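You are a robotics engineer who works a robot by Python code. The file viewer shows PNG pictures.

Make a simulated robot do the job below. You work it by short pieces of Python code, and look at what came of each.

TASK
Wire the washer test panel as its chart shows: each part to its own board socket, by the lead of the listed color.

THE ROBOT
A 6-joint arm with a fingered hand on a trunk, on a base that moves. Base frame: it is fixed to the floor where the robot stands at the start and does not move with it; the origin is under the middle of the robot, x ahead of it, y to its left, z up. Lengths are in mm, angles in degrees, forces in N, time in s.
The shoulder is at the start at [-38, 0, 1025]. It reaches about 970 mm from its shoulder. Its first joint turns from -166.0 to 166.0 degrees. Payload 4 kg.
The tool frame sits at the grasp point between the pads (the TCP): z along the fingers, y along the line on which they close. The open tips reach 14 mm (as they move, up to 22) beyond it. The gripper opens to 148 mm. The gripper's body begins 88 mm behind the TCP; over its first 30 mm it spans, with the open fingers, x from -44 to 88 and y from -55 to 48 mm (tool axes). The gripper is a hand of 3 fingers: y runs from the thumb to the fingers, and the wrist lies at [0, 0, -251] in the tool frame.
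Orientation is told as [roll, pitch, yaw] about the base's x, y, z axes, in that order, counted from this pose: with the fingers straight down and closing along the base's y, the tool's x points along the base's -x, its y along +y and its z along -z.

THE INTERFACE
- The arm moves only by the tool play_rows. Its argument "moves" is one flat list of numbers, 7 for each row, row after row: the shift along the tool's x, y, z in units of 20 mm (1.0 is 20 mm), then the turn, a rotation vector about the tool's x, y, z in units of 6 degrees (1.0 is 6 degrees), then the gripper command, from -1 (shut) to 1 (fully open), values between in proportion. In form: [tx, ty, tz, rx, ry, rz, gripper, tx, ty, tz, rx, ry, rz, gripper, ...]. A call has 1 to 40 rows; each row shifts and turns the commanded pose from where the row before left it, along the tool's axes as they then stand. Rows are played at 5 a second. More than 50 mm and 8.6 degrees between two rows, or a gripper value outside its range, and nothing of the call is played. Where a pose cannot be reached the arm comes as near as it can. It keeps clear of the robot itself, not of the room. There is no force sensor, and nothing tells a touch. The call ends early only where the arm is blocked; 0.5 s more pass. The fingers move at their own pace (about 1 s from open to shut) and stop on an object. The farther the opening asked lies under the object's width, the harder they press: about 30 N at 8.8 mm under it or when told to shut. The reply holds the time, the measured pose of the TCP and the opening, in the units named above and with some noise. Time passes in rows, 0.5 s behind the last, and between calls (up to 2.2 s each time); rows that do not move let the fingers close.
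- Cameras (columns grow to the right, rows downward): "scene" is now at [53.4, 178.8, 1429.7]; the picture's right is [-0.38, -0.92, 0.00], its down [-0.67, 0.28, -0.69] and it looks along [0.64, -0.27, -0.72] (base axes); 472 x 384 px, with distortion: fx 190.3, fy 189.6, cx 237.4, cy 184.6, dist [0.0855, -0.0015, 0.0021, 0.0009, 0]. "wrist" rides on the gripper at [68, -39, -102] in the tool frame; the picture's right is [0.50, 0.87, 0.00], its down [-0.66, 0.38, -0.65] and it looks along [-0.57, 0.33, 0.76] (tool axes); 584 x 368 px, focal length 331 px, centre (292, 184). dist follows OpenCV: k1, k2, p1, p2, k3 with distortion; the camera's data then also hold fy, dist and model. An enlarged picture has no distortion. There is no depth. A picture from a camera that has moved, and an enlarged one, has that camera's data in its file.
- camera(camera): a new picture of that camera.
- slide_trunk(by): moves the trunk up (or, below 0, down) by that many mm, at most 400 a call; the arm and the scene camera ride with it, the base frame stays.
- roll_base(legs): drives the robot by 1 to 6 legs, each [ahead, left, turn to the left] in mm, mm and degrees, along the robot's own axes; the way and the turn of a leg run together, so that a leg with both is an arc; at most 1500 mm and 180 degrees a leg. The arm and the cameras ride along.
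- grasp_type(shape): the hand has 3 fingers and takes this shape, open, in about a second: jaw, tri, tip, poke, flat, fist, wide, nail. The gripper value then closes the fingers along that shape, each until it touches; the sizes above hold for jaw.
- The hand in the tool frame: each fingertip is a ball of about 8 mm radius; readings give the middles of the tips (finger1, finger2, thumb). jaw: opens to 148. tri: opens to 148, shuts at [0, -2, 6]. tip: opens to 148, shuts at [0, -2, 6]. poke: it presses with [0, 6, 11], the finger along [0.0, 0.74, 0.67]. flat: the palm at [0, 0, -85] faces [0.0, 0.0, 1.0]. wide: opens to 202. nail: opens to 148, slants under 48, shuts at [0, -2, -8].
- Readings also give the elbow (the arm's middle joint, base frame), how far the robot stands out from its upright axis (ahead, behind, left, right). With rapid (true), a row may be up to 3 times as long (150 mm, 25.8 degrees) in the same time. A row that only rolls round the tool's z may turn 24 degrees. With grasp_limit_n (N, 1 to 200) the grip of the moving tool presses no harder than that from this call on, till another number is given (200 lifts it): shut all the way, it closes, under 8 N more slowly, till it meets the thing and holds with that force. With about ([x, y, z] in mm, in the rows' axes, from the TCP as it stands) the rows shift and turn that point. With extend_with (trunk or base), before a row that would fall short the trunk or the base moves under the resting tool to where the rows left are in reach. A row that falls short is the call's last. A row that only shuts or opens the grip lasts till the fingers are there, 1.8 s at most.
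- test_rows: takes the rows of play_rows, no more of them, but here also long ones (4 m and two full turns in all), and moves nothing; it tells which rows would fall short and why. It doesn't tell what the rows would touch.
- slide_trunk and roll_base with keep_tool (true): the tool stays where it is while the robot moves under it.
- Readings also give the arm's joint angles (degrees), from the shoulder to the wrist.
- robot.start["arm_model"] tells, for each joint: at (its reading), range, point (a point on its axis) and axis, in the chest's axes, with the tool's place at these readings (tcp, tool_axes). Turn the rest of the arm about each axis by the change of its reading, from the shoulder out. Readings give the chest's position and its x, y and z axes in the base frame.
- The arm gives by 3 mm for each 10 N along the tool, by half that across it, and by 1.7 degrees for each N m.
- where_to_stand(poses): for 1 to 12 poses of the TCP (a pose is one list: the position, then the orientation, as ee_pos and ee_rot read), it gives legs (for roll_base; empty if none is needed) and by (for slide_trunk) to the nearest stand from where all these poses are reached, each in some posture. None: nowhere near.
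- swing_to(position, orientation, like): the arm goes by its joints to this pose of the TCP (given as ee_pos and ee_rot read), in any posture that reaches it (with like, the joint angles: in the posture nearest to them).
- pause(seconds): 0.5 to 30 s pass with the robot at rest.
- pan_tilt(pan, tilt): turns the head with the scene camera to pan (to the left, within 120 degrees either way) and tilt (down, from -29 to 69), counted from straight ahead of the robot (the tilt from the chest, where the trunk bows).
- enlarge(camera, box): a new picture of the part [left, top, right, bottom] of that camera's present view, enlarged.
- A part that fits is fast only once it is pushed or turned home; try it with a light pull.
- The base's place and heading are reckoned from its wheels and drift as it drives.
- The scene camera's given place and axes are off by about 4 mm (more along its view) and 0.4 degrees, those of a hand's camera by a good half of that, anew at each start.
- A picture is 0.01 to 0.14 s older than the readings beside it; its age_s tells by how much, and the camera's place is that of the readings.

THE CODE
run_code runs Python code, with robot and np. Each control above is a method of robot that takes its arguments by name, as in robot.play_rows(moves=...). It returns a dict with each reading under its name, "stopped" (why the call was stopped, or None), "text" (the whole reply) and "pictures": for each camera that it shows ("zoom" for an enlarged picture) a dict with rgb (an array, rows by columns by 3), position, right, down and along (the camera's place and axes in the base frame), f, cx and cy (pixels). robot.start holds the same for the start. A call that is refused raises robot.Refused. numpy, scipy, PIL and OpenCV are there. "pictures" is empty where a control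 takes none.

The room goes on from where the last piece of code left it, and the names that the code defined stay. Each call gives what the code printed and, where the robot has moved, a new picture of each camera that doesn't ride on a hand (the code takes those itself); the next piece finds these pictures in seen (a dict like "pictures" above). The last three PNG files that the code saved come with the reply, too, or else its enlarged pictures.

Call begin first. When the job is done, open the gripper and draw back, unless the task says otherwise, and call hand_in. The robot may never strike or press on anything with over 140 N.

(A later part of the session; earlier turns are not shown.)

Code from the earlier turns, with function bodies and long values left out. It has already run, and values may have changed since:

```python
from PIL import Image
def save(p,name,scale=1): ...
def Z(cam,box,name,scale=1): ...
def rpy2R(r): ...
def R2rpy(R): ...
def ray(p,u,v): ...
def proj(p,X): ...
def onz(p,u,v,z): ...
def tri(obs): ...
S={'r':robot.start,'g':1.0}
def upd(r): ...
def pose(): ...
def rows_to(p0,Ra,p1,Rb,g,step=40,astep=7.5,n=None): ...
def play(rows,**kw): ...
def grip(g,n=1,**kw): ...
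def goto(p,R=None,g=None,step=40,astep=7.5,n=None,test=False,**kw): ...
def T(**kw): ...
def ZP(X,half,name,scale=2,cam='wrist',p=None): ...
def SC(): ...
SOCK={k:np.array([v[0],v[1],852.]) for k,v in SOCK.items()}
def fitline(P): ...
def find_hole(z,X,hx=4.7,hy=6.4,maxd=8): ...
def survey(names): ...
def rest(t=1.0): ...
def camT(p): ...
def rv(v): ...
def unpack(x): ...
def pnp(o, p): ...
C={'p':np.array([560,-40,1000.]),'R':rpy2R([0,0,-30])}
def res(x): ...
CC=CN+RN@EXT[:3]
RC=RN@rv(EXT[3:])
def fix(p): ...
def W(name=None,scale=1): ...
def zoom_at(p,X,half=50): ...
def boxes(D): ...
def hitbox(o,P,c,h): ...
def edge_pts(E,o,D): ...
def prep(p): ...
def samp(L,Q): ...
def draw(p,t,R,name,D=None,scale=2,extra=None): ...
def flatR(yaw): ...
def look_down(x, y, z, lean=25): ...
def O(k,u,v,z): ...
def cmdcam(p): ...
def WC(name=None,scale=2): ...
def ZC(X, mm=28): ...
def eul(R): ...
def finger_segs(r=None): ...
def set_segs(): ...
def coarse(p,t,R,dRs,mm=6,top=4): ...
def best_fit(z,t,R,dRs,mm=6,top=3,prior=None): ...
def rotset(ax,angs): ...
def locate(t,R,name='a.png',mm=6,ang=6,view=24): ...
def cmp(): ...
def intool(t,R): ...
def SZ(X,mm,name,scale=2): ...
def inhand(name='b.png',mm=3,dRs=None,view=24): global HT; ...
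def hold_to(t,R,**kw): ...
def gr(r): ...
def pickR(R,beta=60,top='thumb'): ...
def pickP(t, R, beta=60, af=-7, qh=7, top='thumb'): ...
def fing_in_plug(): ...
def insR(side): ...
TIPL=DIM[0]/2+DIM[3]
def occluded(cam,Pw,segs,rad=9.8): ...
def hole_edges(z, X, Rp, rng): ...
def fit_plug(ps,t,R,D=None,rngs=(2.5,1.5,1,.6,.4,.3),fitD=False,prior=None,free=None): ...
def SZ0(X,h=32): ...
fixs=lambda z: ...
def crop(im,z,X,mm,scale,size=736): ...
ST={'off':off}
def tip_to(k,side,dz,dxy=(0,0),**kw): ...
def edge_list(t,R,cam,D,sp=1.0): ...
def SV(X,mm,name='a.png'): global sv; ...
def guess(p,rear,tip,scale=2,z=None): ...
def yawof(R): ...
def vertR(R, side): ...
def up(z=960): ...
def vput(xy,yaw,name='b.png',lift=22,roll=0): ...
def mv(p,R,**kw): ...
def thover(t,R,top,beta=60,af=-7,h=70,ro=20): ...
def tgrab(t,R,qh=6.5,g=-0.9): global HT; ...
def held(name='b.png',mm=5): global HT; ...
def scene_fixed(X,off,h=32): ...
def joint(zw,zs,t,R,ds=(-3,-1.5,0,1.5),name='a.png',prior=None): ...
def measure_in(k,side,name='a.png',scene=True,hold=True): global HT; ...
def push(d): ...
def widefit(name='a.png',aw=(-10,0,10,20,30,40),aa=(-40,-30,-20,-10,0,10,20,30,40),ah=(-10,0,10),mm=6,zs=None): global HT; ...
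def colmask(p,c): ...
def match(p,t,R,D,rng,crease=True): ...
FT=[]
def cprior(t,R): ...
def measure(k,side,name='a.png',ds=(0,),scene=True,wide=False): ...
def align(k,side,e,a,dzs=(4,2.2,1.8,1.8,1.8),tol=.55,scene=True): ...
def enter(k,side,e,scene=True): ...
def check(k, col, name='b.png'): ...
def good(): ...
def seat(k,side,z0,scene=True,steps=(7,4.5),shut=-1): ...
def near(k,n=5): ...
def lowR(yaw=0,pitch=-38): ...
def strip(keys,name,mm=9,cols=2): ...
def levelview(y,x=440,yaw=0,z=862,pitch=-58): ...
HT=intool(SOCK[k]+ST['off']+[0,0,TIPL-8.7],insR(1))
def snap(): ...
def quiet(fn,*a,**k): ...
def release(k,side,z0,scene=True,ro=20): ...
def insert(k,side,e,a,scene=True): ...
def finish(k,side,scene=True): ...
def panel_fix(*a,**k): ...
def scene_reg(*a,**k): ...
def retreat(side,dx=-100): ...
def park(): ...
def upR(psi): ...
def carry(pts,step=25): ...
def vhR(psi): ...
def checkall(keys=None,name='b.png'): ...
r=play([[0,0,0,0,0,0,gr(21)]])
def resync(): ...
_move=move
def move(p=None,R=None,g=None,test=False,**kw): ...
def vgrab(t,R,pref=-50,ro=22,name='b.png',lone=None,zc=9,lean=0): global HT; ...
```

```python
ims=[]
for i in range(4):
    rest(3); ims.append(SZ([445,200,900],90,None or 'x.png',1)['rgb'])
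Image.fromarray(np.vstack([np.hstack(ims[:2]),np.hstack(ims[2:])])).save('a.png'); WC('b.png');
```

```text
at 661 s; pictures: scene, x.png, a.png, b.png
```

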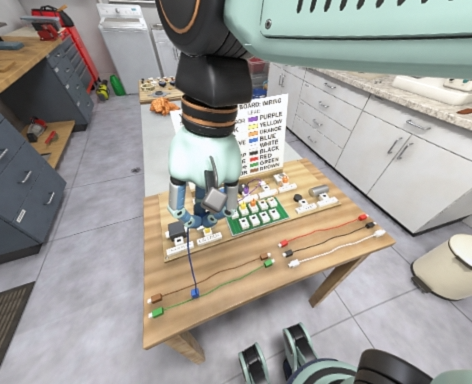

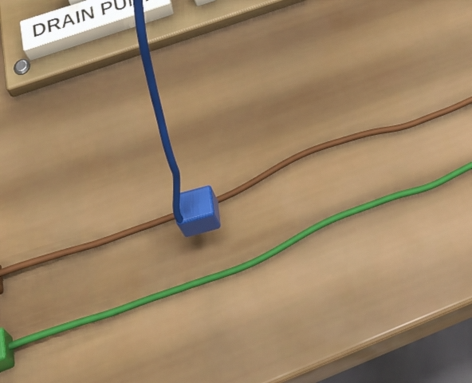

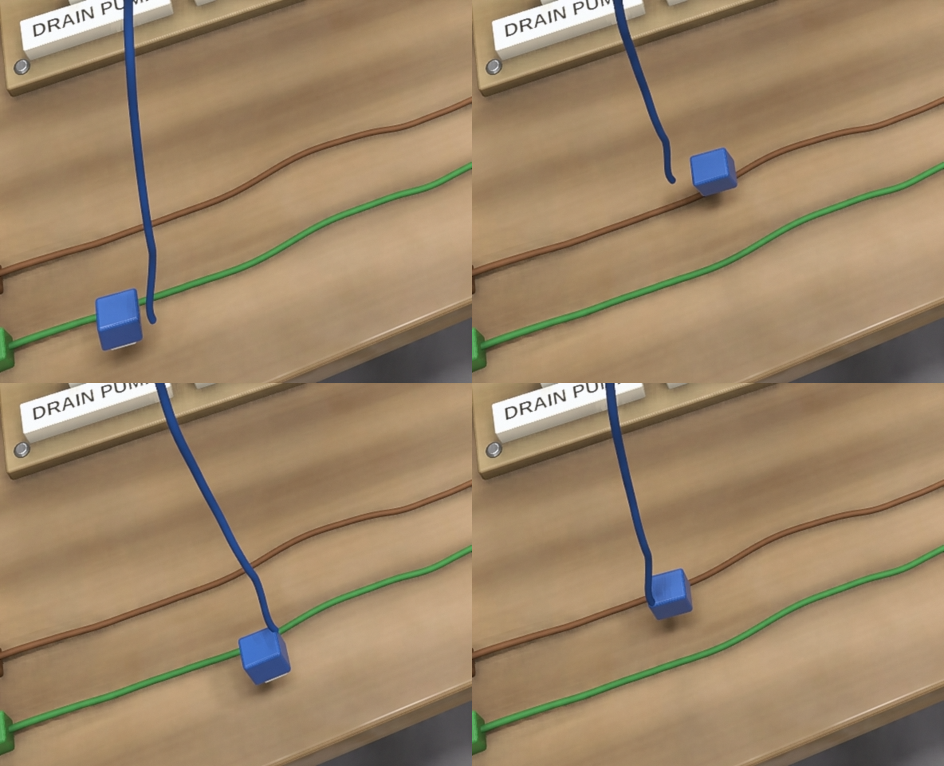

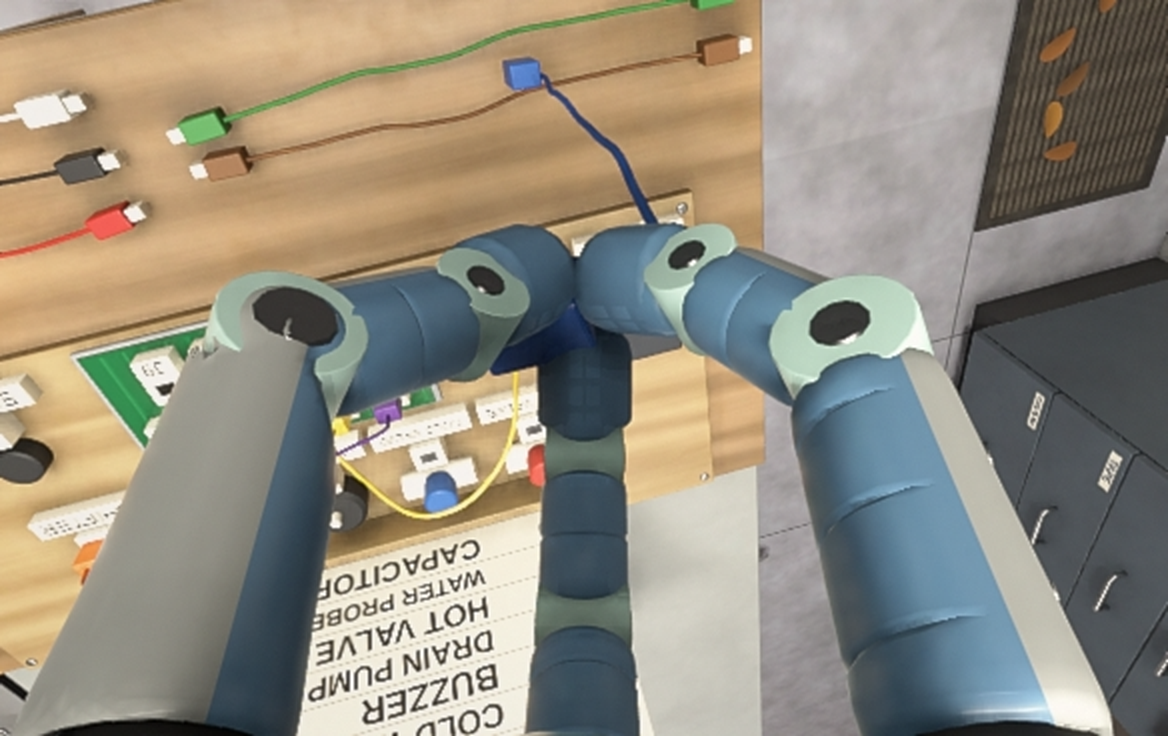

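```python
Rt=rv([0,np.radians(7),0])@rpy2R([0,0,-29.1]); HT=(np.array([-3.5,1.,8.]),Rt.T@flatR(-76))
hold_to([525,150,1165],flatR(-90),n=17); rest(1)
hold_to([525,150,1135],flatR(-90),n=11); rest(2)
hold_to([525,140,1115],flatR(-90),n=8); rest(2)
SZ([525,200,860],110,'a.png'); WC('b.png');
```

```text
at 677 s; pictures: scene, a.png, b.png
```

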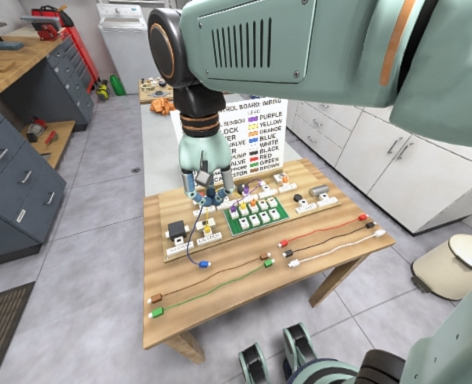

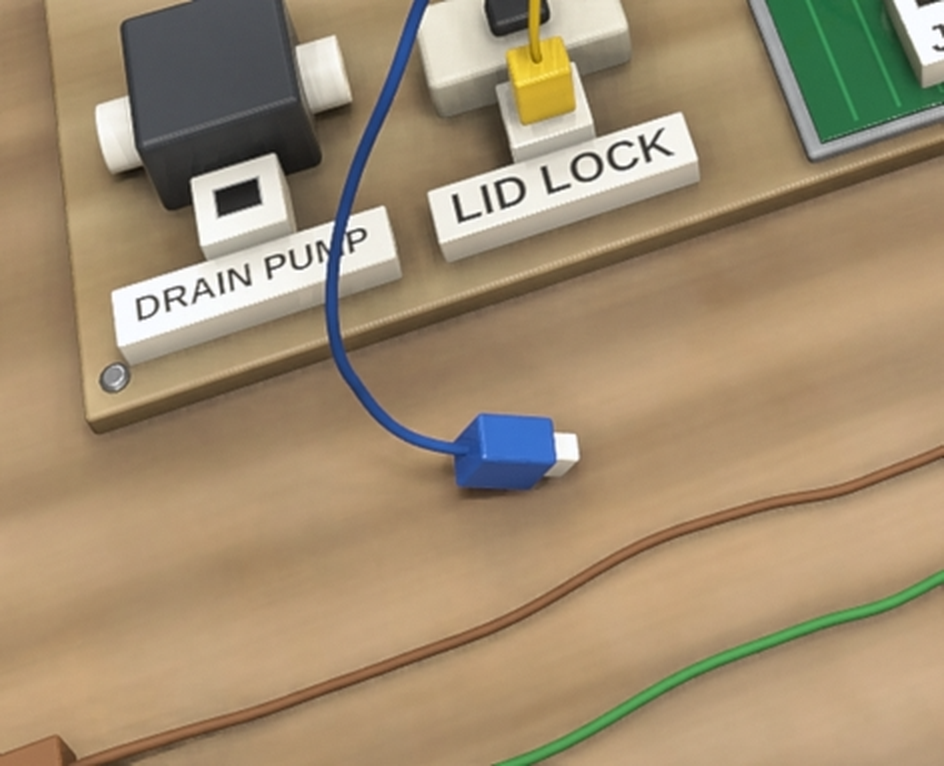

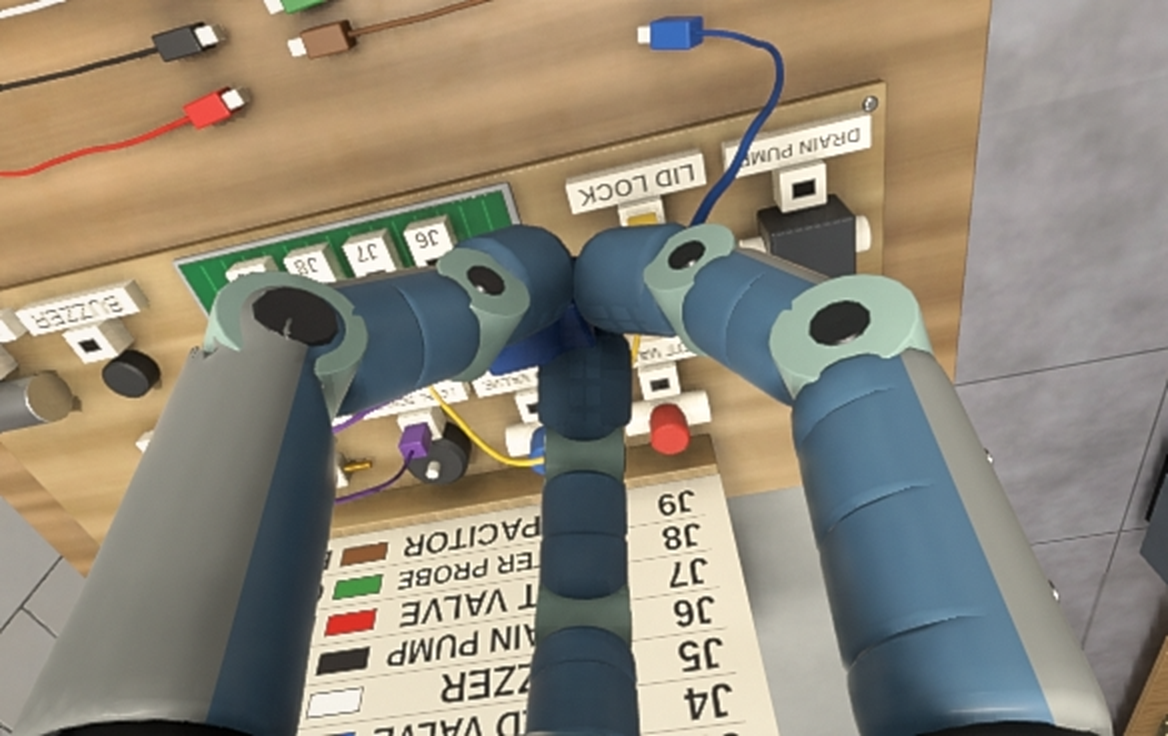

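```python
hold_to([525,120,1140],flatR(-90),n=6)
hold_to([525,30,1130],flatR(-90),n=12); hold_to([527,-50,1080],flatR(-90),n=8); rest(1)
SZ([525,130,860],140,'b.png')
hold_to([528,-130,990],flatR(-88),n=8); hold_to([530,-180,870],flatR(-84),n=8); rest(.5)
SZ([525,0,840],200,'a.png');
```

```text
at 690 s; pictures: scene, b.png, a.png
```

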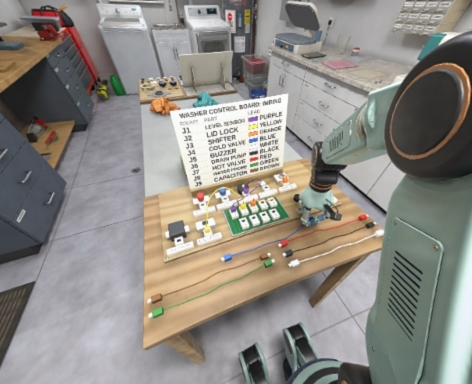

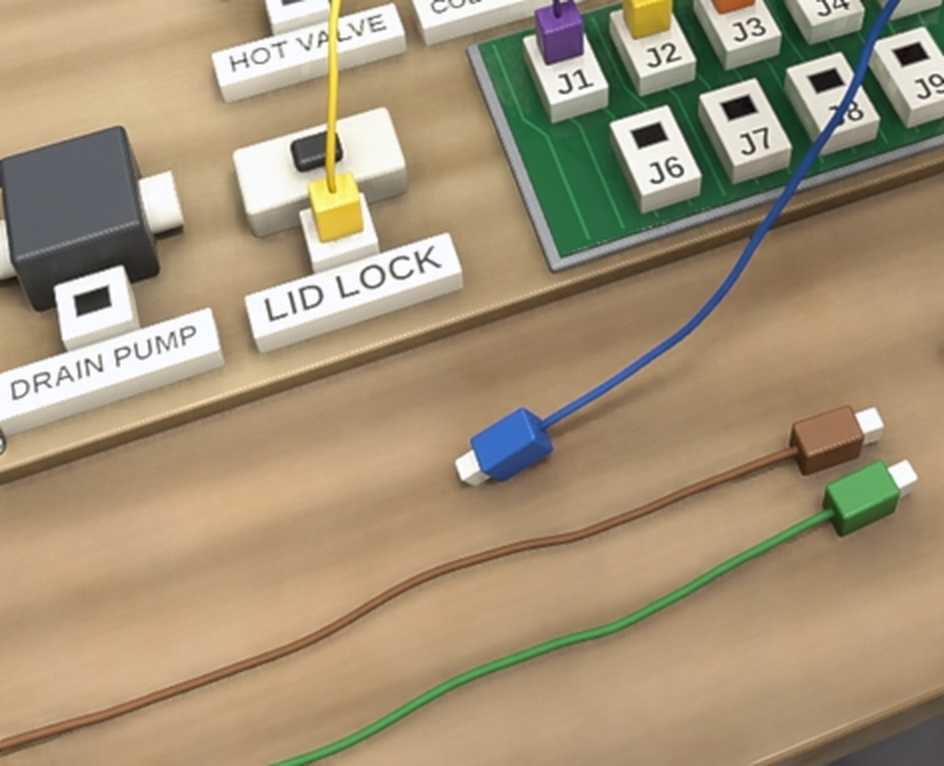

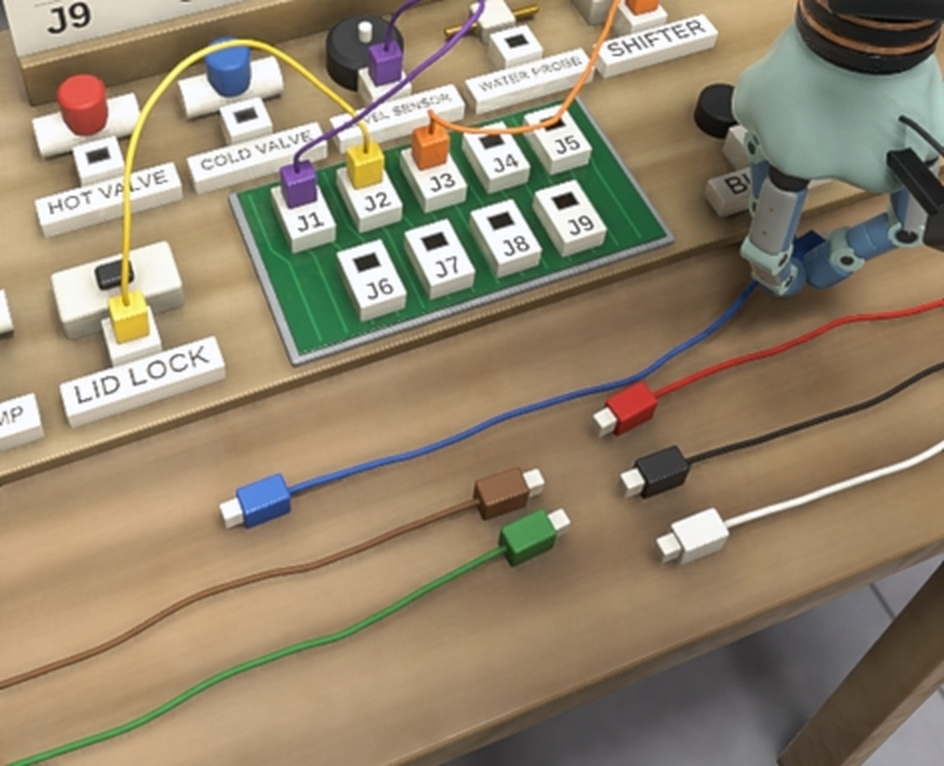

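```python
hold_to([530,-190,829.5],flatR(-82),step=8); rest(.5)
grip(gr(23),grasp_limit_n=200); move(C['p']+[0,0,45],step=15); rest(.5)
t,R=locate(np.array([530,-190,829.]),flatR(-82),'b.png',mm=10,ang=21)
t,R=thover(t,R,'thumb',beta=60); WC('c.png');
```

```text
plug [ 531.51 -195.43  829.57] [ -0.5    5.38 -86.2 ] (0.72, 48, [48])
plug [ 532.04 -194.83  831.23] [ -0.77   5.36 -86.27] (0.94, 50, [50])
at 699 s; pictures: scene, b.png, a.png, c.png
```

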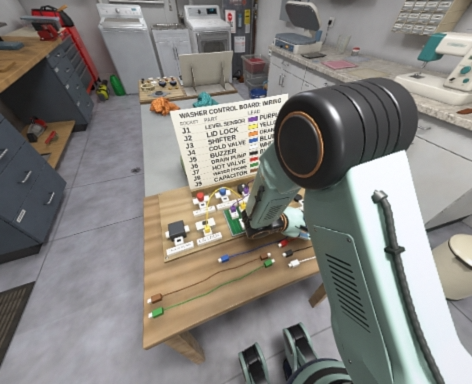

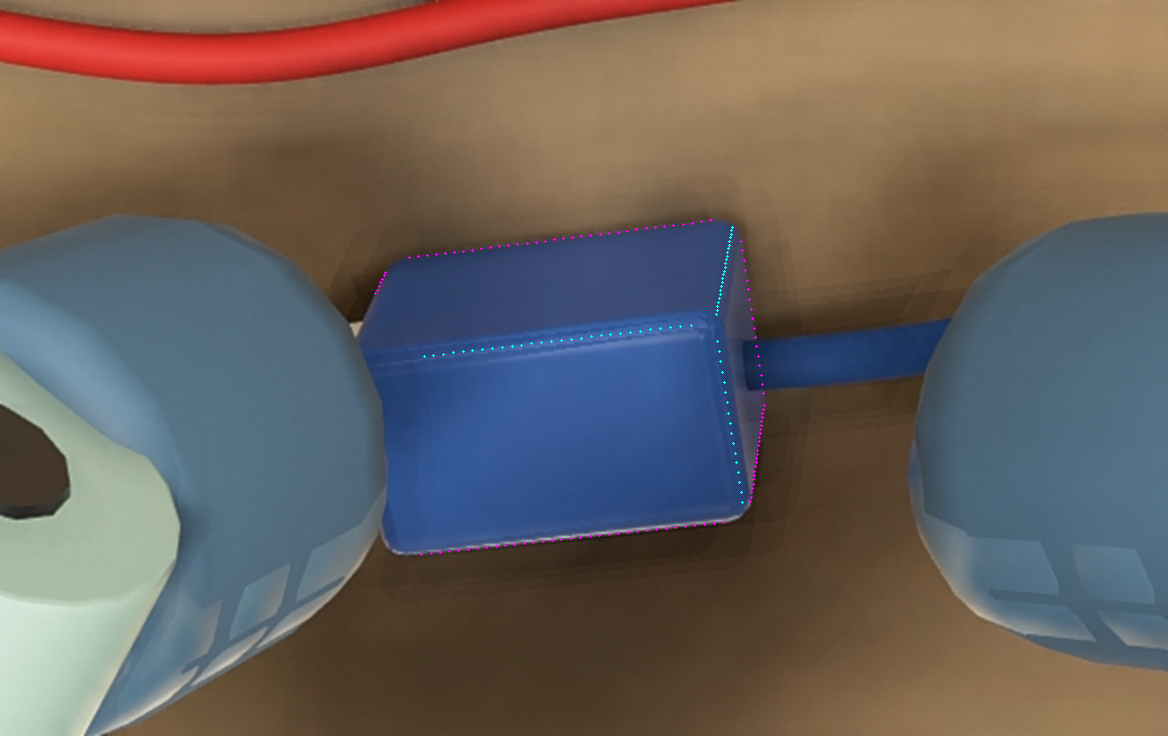

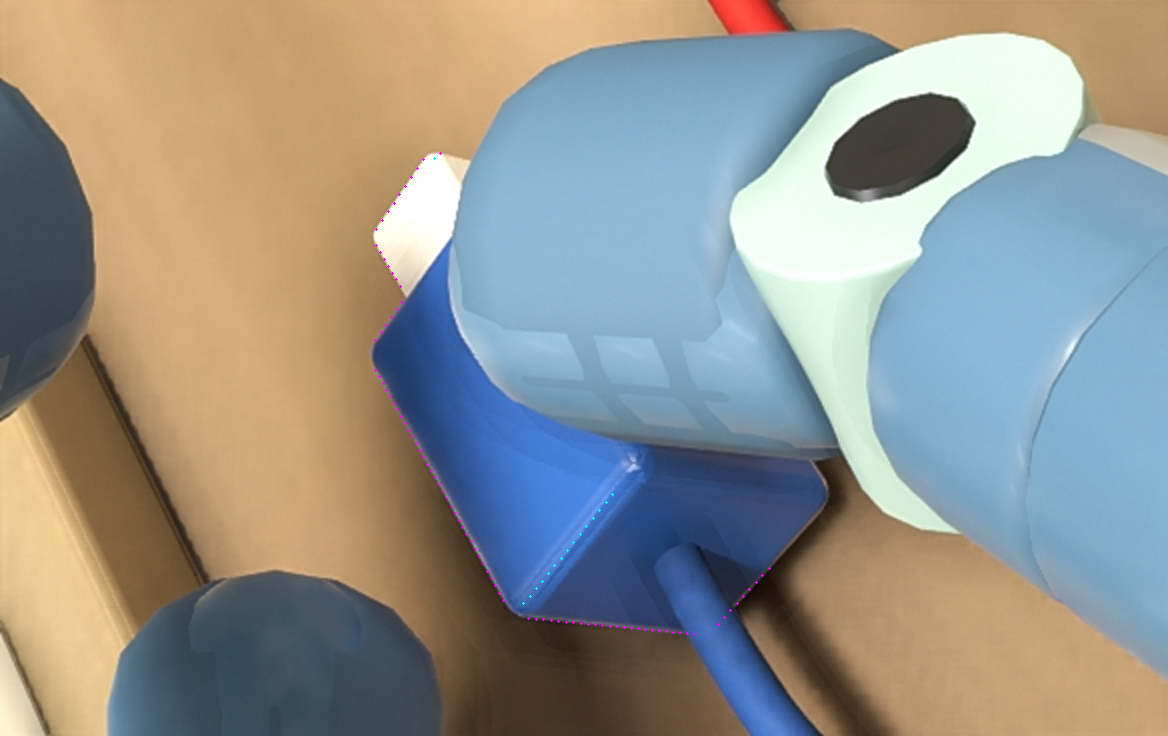

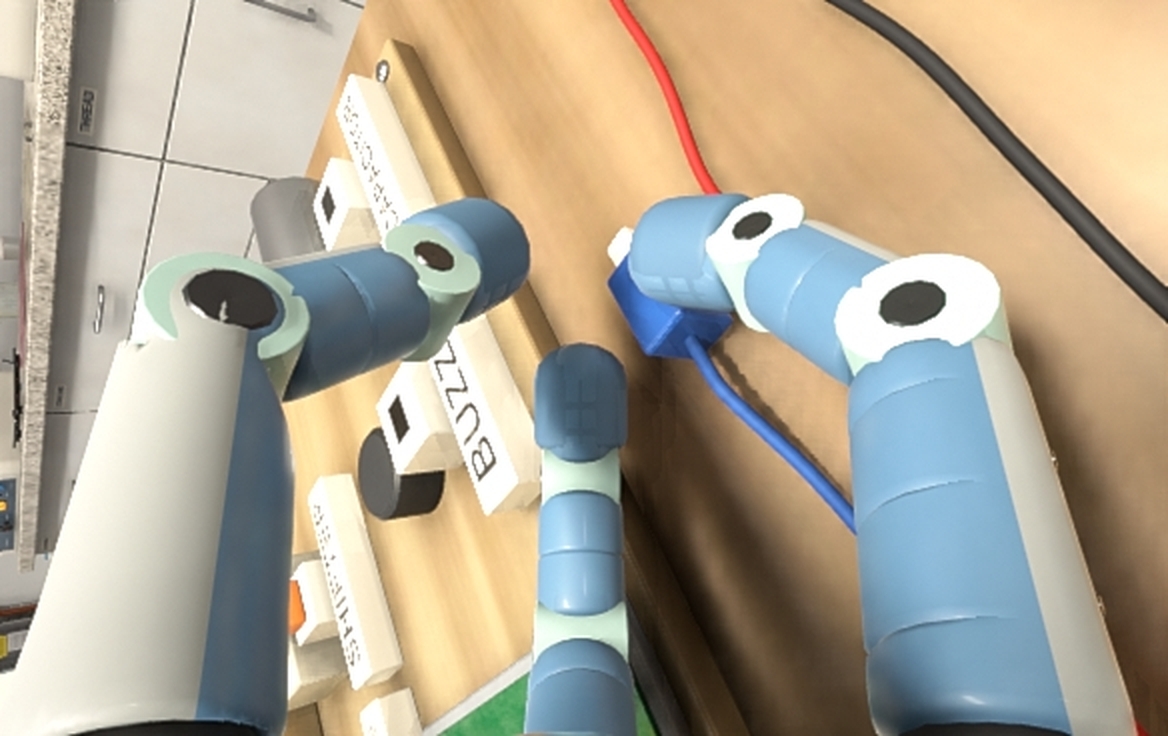

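```python
ST['pick']['beta']=58
o=tgrab(t,R,g=-0.91,qh=5.5)
if o is not None and good():
    ST['off']=np.array([-1.,-1.5,0.5]); FT.clear()
    carry([([535,-160,890],flatR(-90)),([545,-100,905],270),([560,-75,895],270)]); rest(.5)
    WC('c.png'); SV([620,-60,880],130,'a.png')
```

```text
plug [ 532.06 -194.61  830.25] [ -0.03   4.81 -86.59] (0.96, 79, [79])
plug [ 532.33 -195.04  828.51] [  0.1    4.07 -86.59] (0.93, 70, [70])
open [[-7.3, -16.7, -0.8], [-7.7, 16.9, -1.9], [5.9, 0.2, 23.8]]
held [-0.66  3.05 10.38] lean 23.6 [[-6.1, -13.0, 1.8], [-5.4, 10.9, -0.1], [0.4, -0.7, 14.5]] 10.9
at 710 s; pictures: scene, b.png, c.png, a.png
```

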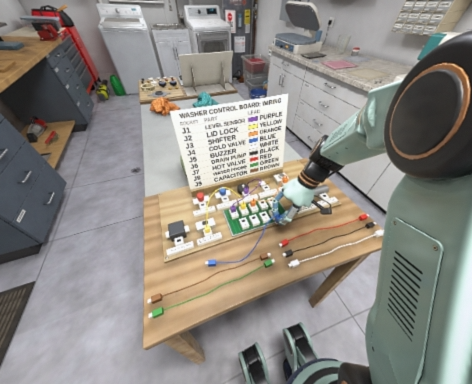

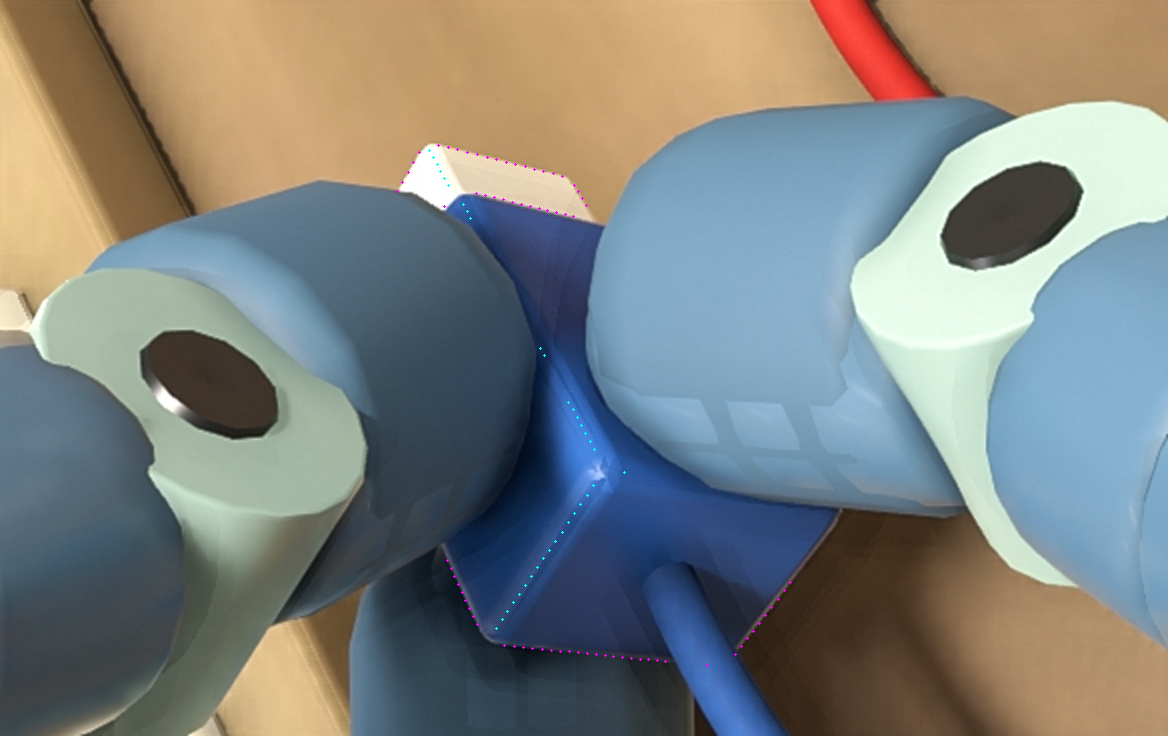

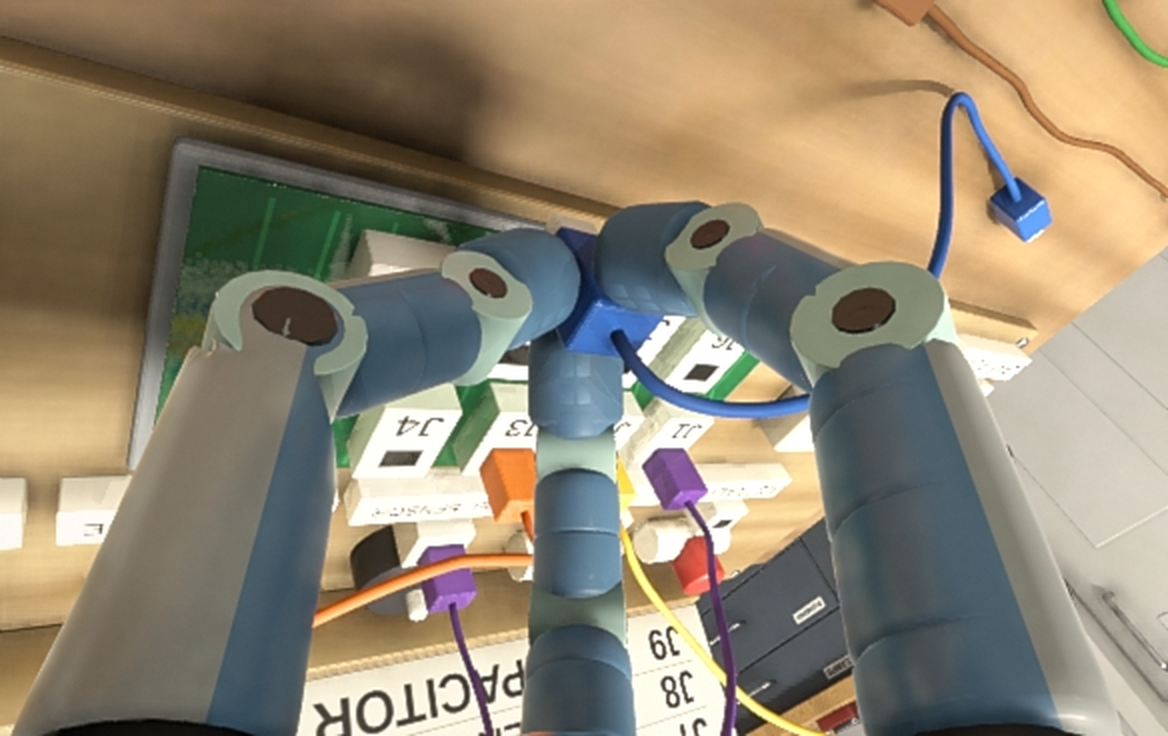

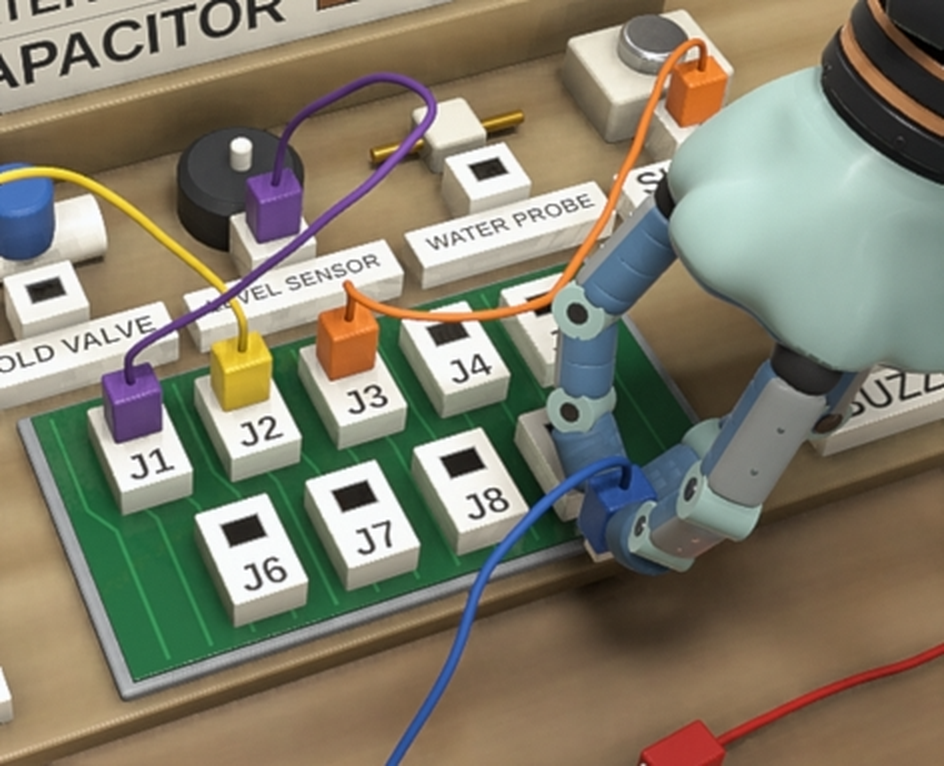

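```python
hold_to(SOCK['J4']+[-85,0,TIPL+10],insR(-1)); tip_to('J4',-1,9,step=10); rest(.5)
e,a=quiet(measure,'J4',-1,wide=True); SV([640,-20,880],170,'c.png');
```

```text
off [0.9 1.1 2. ] {'J4': 28, 'J5': 56, 'J7': 56, 'J6': 56} TIP [-2.42 -0.67  7.  ] TILT [2.1  0.46 0.08] fingers [[-5.5, -12.2, 1.4], [-5.1, 12.6, 1.4], [-2.3, -1.3, 14.5]] w 9.7
   q (0.37, 43, [31, 12])
at 714 s; pictures: scene, a.png, c.png
```

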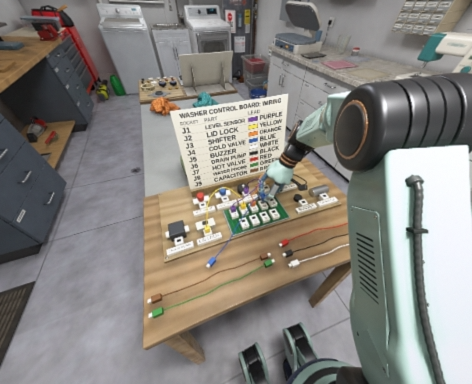

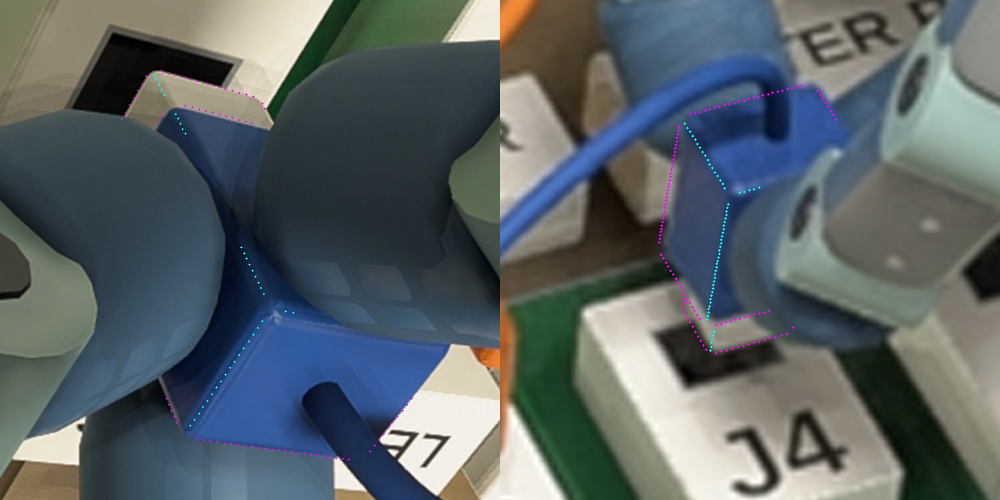

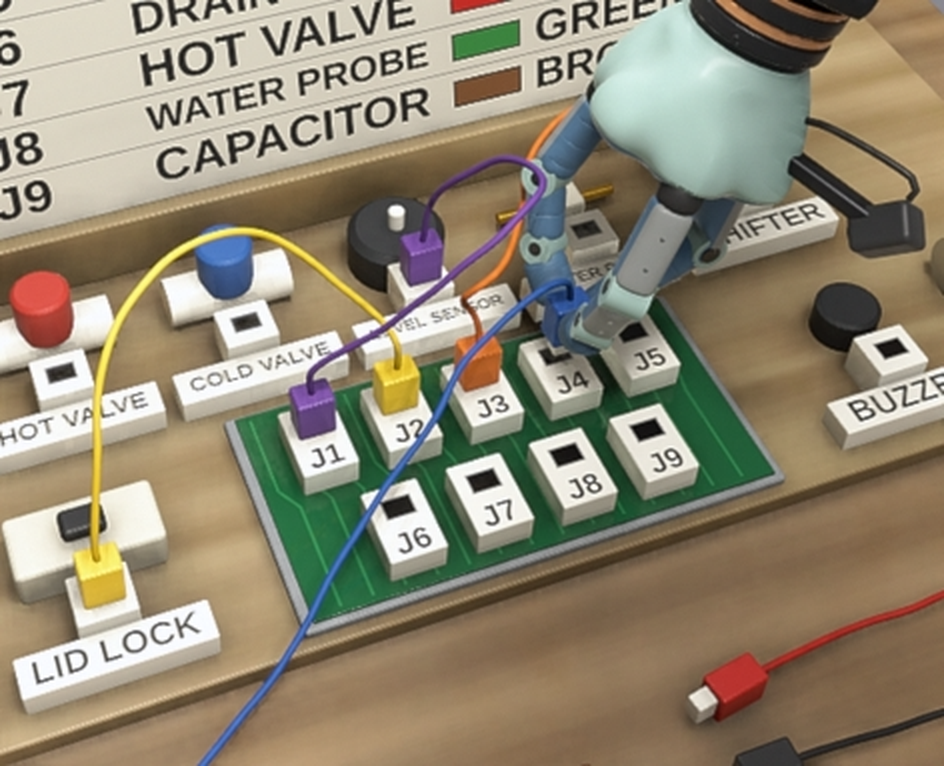

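```python
import inspect
e,a=quiet(measure,'J4',-1,ds=(-2,-1,0))
print(e,a,ST)
```

```text
  off [0.9 1.1 2. ] {'J4': 28, 'J5': 56, 'J8': 56, 'J7': 56, 'J6': 56} TIP [-2.52 -0.78  7.21] TILT [2.36 0.31 0.29] fingers [[-5.4, -12.0, 1.2], [-4.9, 12.8, 1.3], [-2.1, -1.2, 14.3]] w 9.7
   q (0.44, 51, [31, 20])
[-2.52 -0.78  7.21] [2.36 0.31 0.29] {'off': array([0.93, 1.14, 1.98]), 'pw': 1.5, 'top': 2, 'pick': {'beta': 58, 'af': -7, 'top': 'thumb'}, 'dbg': False, 'v': False, 'q': (0.44, 51, [31, 20]), 'col': 'blue', 'z0': np.float64(1.064157310880391)}
at 714 s; pictures: a.png
```

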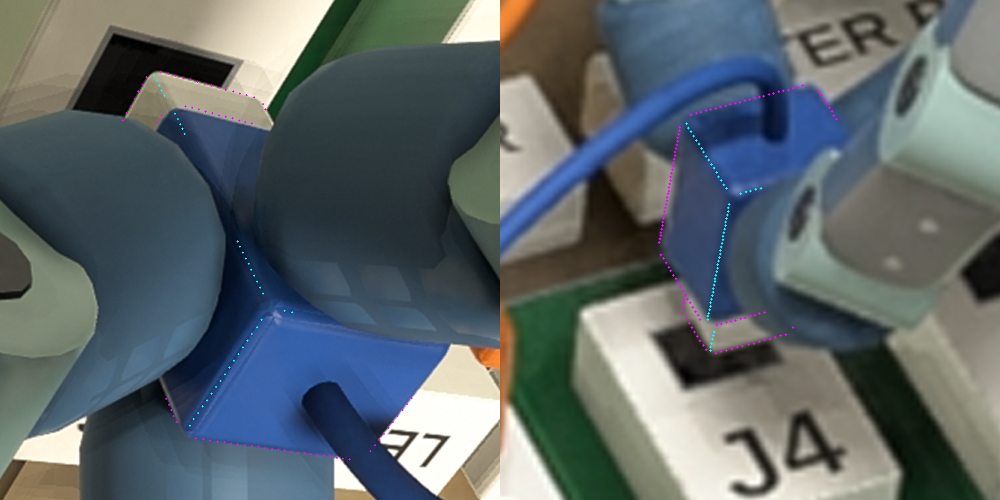

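```python
ST['pw']=2
ok=insert('J4',-1,e,a); print(ok)
```

```text
off [1.7 0.7 2.4] {'J4': 27, 'J5': 56, 'J8': 55, 'J7': 56, 'J6': 56} TIP [-0.38  0.9   2.8 ] TILT [-1.16  0.69 -0.39] fingers [[-6.0, -12.8, 2.3], [-5.8, 12.0, 2.2], [-2.6, -1.9, 15.3]] w 9.7
   q (0.42, 48, [37, 11])
  off [1.4 0.3 2.7] {'J4': 27, 'J5': 56, 'J8': 55, 'J7': 56, 'J6': 56} TIP [0.23 0.74 1.86] TILT [-1.13  0.7  -0.3 ] fingers [[-6.0, -12.8, 2.3], [-5.9, 12.0, 2.3], [-2.7, -1.9, 15.3]] w 9.7
   q (0.45, 51, [38, 13])
  off [0.6 1.1 1.7] {'J4': 30, 'J5': 55, 'J8': 52, 'J7': 56, 'J6': 56} TIP [ 0.81 -0.61  2.84] TILT [-1.17  0.7  -0.38] fingers [[-6.0, -12.8, 2.3], [-5.8, 12.0, 2.2], [-2.6, -1.9, 15.3]] w 9.7
   q (0.42, 48, [38, 10])
  off [1.3 1.1 1.8] {'J4': 24, 'J5': 56, 'J8': 56, 'J7': 56, 'J6': 56} TIP [-0.41 -0.15  1.71] TILT [-0.88  0.62 -0.12] fingers [[-6.0, -12.7, 2.1], [-5.8, 12.1, 2.2], [-2.6, -1.9, 15.2]] w 9.7
   q (0.46, 52, [39, 13])
  off [1.3 0.6 0.6] {'J5': 53, 'J8': 56, 'J7': 56, 'J6': 56, 'cold': 56} IN [ 0.04  0.12 -2.25] TILT [-0.99 -1.86 -0.48] (0.51, 45, [20, 25]) [[-4.5, -12.9, 2.4], [-3.9, 12.0, 2.7], [-0.7, -0.1, 14.3]]
  off [ 1.   2.5 -1.8] {'J5': 52, 'J8': 56, 'J7': 56, 'J6': 56, 'cold': 55} IN [-0.03  0.   -3.66] TILT [-0.87 -2.13  0.82] (0.57, 48, [19, 29]) [[-2.7, -11.7, 7.5], [-3.4, 11.2, 3.7], [-1.7, 0.1, 14.0]]
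  off [ 0.7  3.  -3.3] {'J5': 48, 'J8': 56, 'J7': 56, 'J6': 56, 'cold': 56} IN [-0.06 -0.05 -5.71] TILT [-0.75 -1.66  1.05] (0.68, 57, [19, 38]) [[-1.7, -11.7, 7.9], [-2.6, 11.3, 4.2], [-2.7, -0.4, 13.6]]
  off [ 0.7  2.4 -2. ] {'J5': 46, 'J8': 56, 'J7': 56, 'J6': 56, 'cold': 56} IN [-0.05  0.03 -8.93] TILT [-1.05 -0.92  0.23] (0.49, 41, [6, 35]) [[-1.4, -11.8, 7.6], [-2.6, 11.0, 3.6], [-2.5, -0.5, 13.2]]
  off [ 0.6  2.7 -3.4] {'J5': 40, 'J8': 56, 'J7': 56, 'J6': 56, 'cold': 56} IN [-0.05 -0.06 -9.45] TILT [-1.1  -1.71  1.27] (0.76, 55, [19, 36]) [[-1.5, -11.5, 7.7], [-2.4, 11.4, 4.1], [-2.4, -0.3, 13.5]]
arm give 5.2
  off [ 2.  -0.8  2.3] {'J5': 12, 'J8': 56, 'J7': 56, 'J6': 56, 'cold': 56} IN [ 0.17  0.04 -9.25] TILT [-0.57 -1.69 -0.09] (0.66, 76, [32, 44]) [[-2.9, -17.9, -5.3], [-1.4, 15.3, -5.3], [8.6, -2.7, 20.6]]
True
at 728 s; pictures: scene, b.png, a.png, c.png
```

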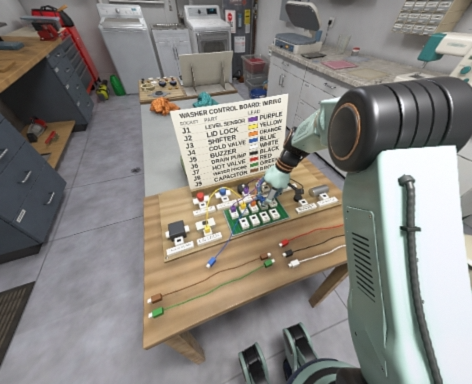

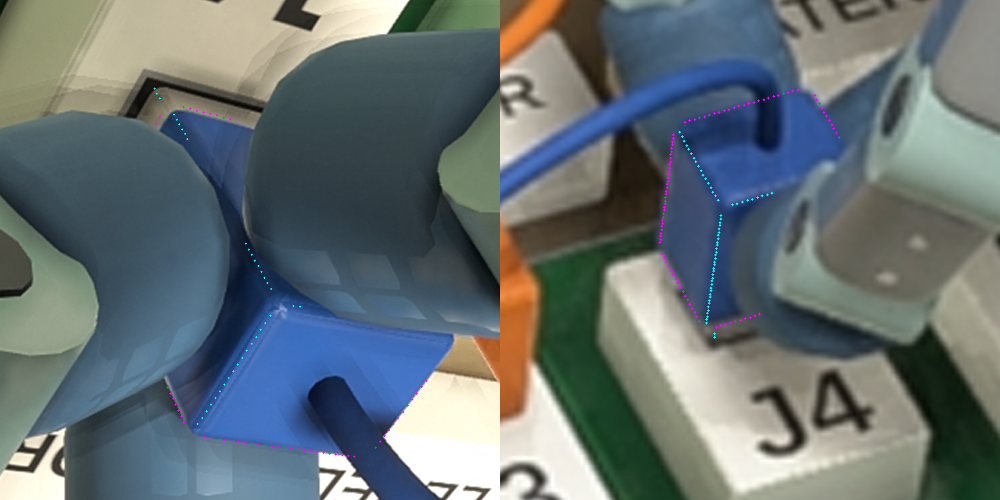

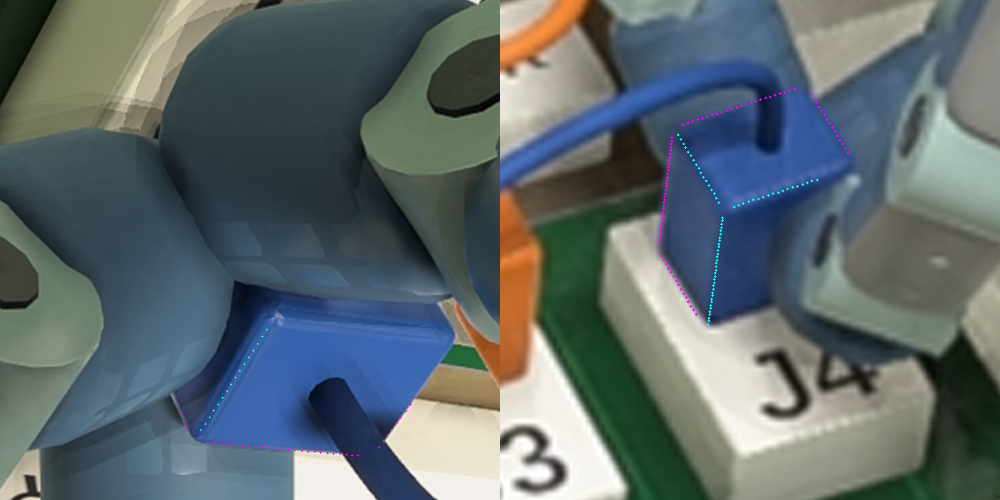

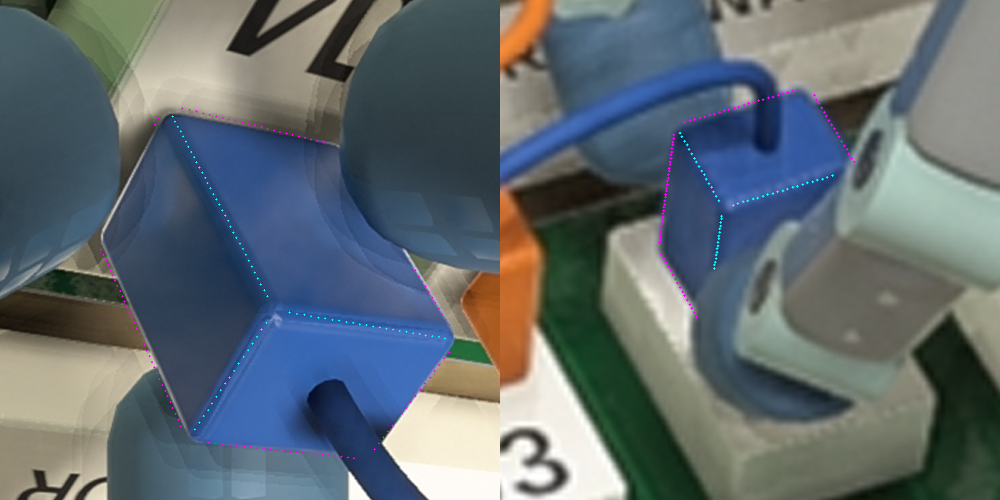

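```python
grip(gr(20.5)); retreat(-1); park()
checkall(['J3','J4'],'b.png')
SV([560,120,830],200,'a.png')
```

```text
J3 depth [ 0.02  0.02 -9.31] [-0.38  0.08 -0.03] (0.7, 62, [62])
J4 depth [  0.01   0.01 -10.43] [-0.03  0.01  0.12] (0.81, 52, [52])
at 735 s; pictures: scene, b.png, a.png
```

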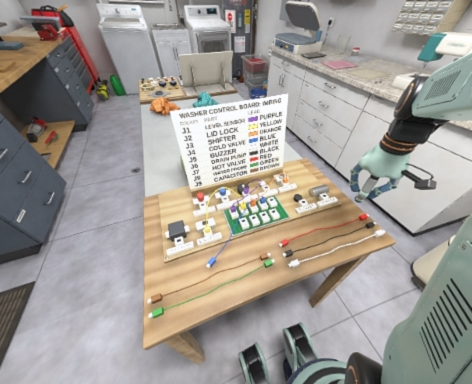

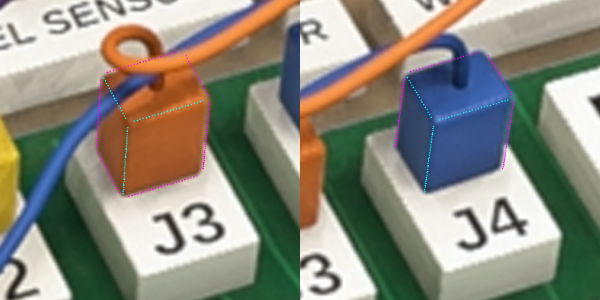

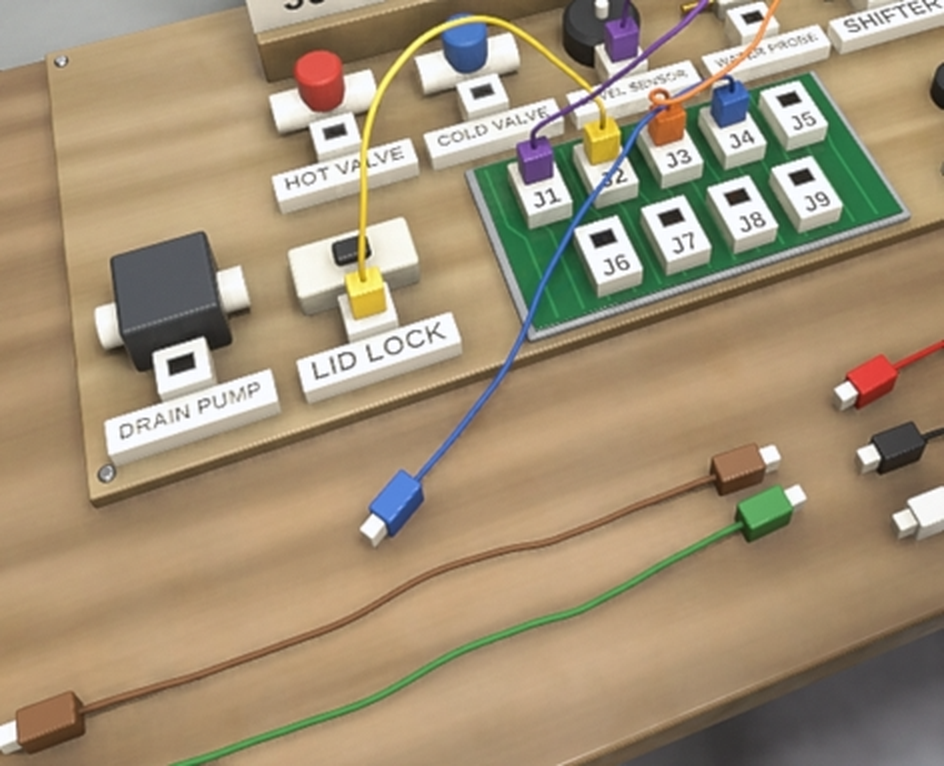

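```python
t,R=guess(sv,(413,478),(369,536))
print(S['r']['joints'] if 'joints' in S['r'] else S['r'].keys())
```

```text
[526.75 167.11 828.2 ] 126.6 33.6
dict_keys(['stopped', 'text', 'time_s', 'ee_pos', 'ee_rot', 'gripper_width', 'shape', 'fingertips', 'joint angles', 'elbow', 'trunk travel left (down, up)', 'robot x, y, heading', 'stands out', 'chest position', 'chest axes', 'head pan, tilt', 'pictures'])
at 735 s; pictures: none, as the robot has not moved
```

```python
FT.clear(); ST['col']='blue'
mv([500,-100,1000],[0,0,-50]); 
mv([505,150,960],[0,0,-60])
t,R=vgrab(t,R,pref=-60)
```

```text
plug [525.5  167.29 829.88] [  0.35  -0.69 123.2 ] (0.79, 79, [79])
plug [525.82 167.55 831.18] [ -0.15  -0.68 123.65] (0.71, 65, [65])
in hand [ 3.74 -3.89  6.94] a [ 0.95 -0.32  0.04] h [ 0.03 -0.02 -1.  ] (0.8, 67, [67]) [[12.4, 7.4, 5.3], [-11.0, 7.2, 5.1], [-0.9, -16.1, 6.6]]
[ -0.24   2.08 141.6 ]
at 745 s; pictures: scene, b.png
```

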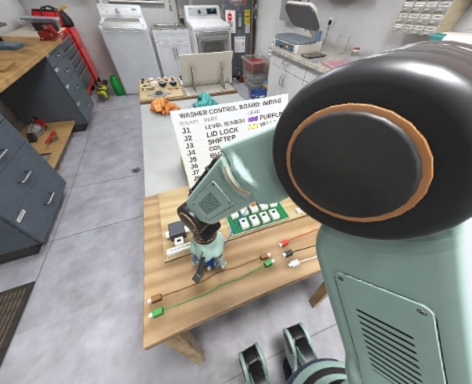

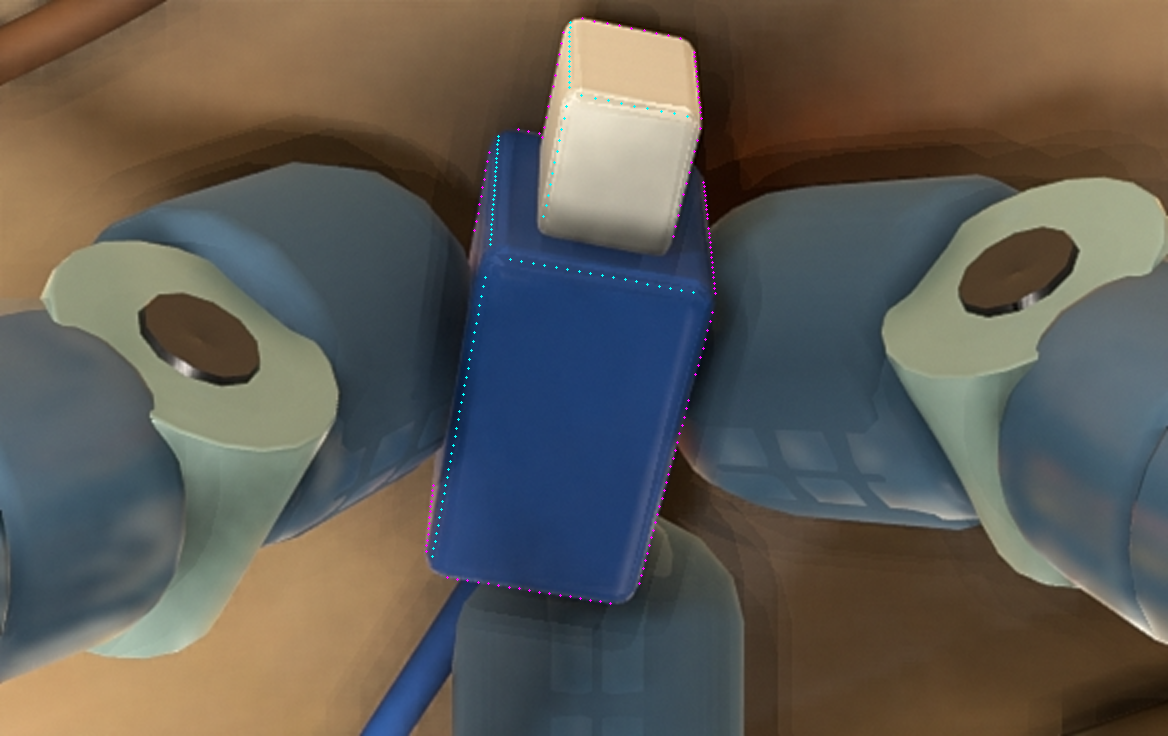

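```python
t,R=vput([522,160],84,lift=10)
```

```text
plug [517.53 156.57 830.59] [-0.47 -1.07 96.7 ] (0.93, 99, [99])
at 754 s; pictures: scene, b.png
```

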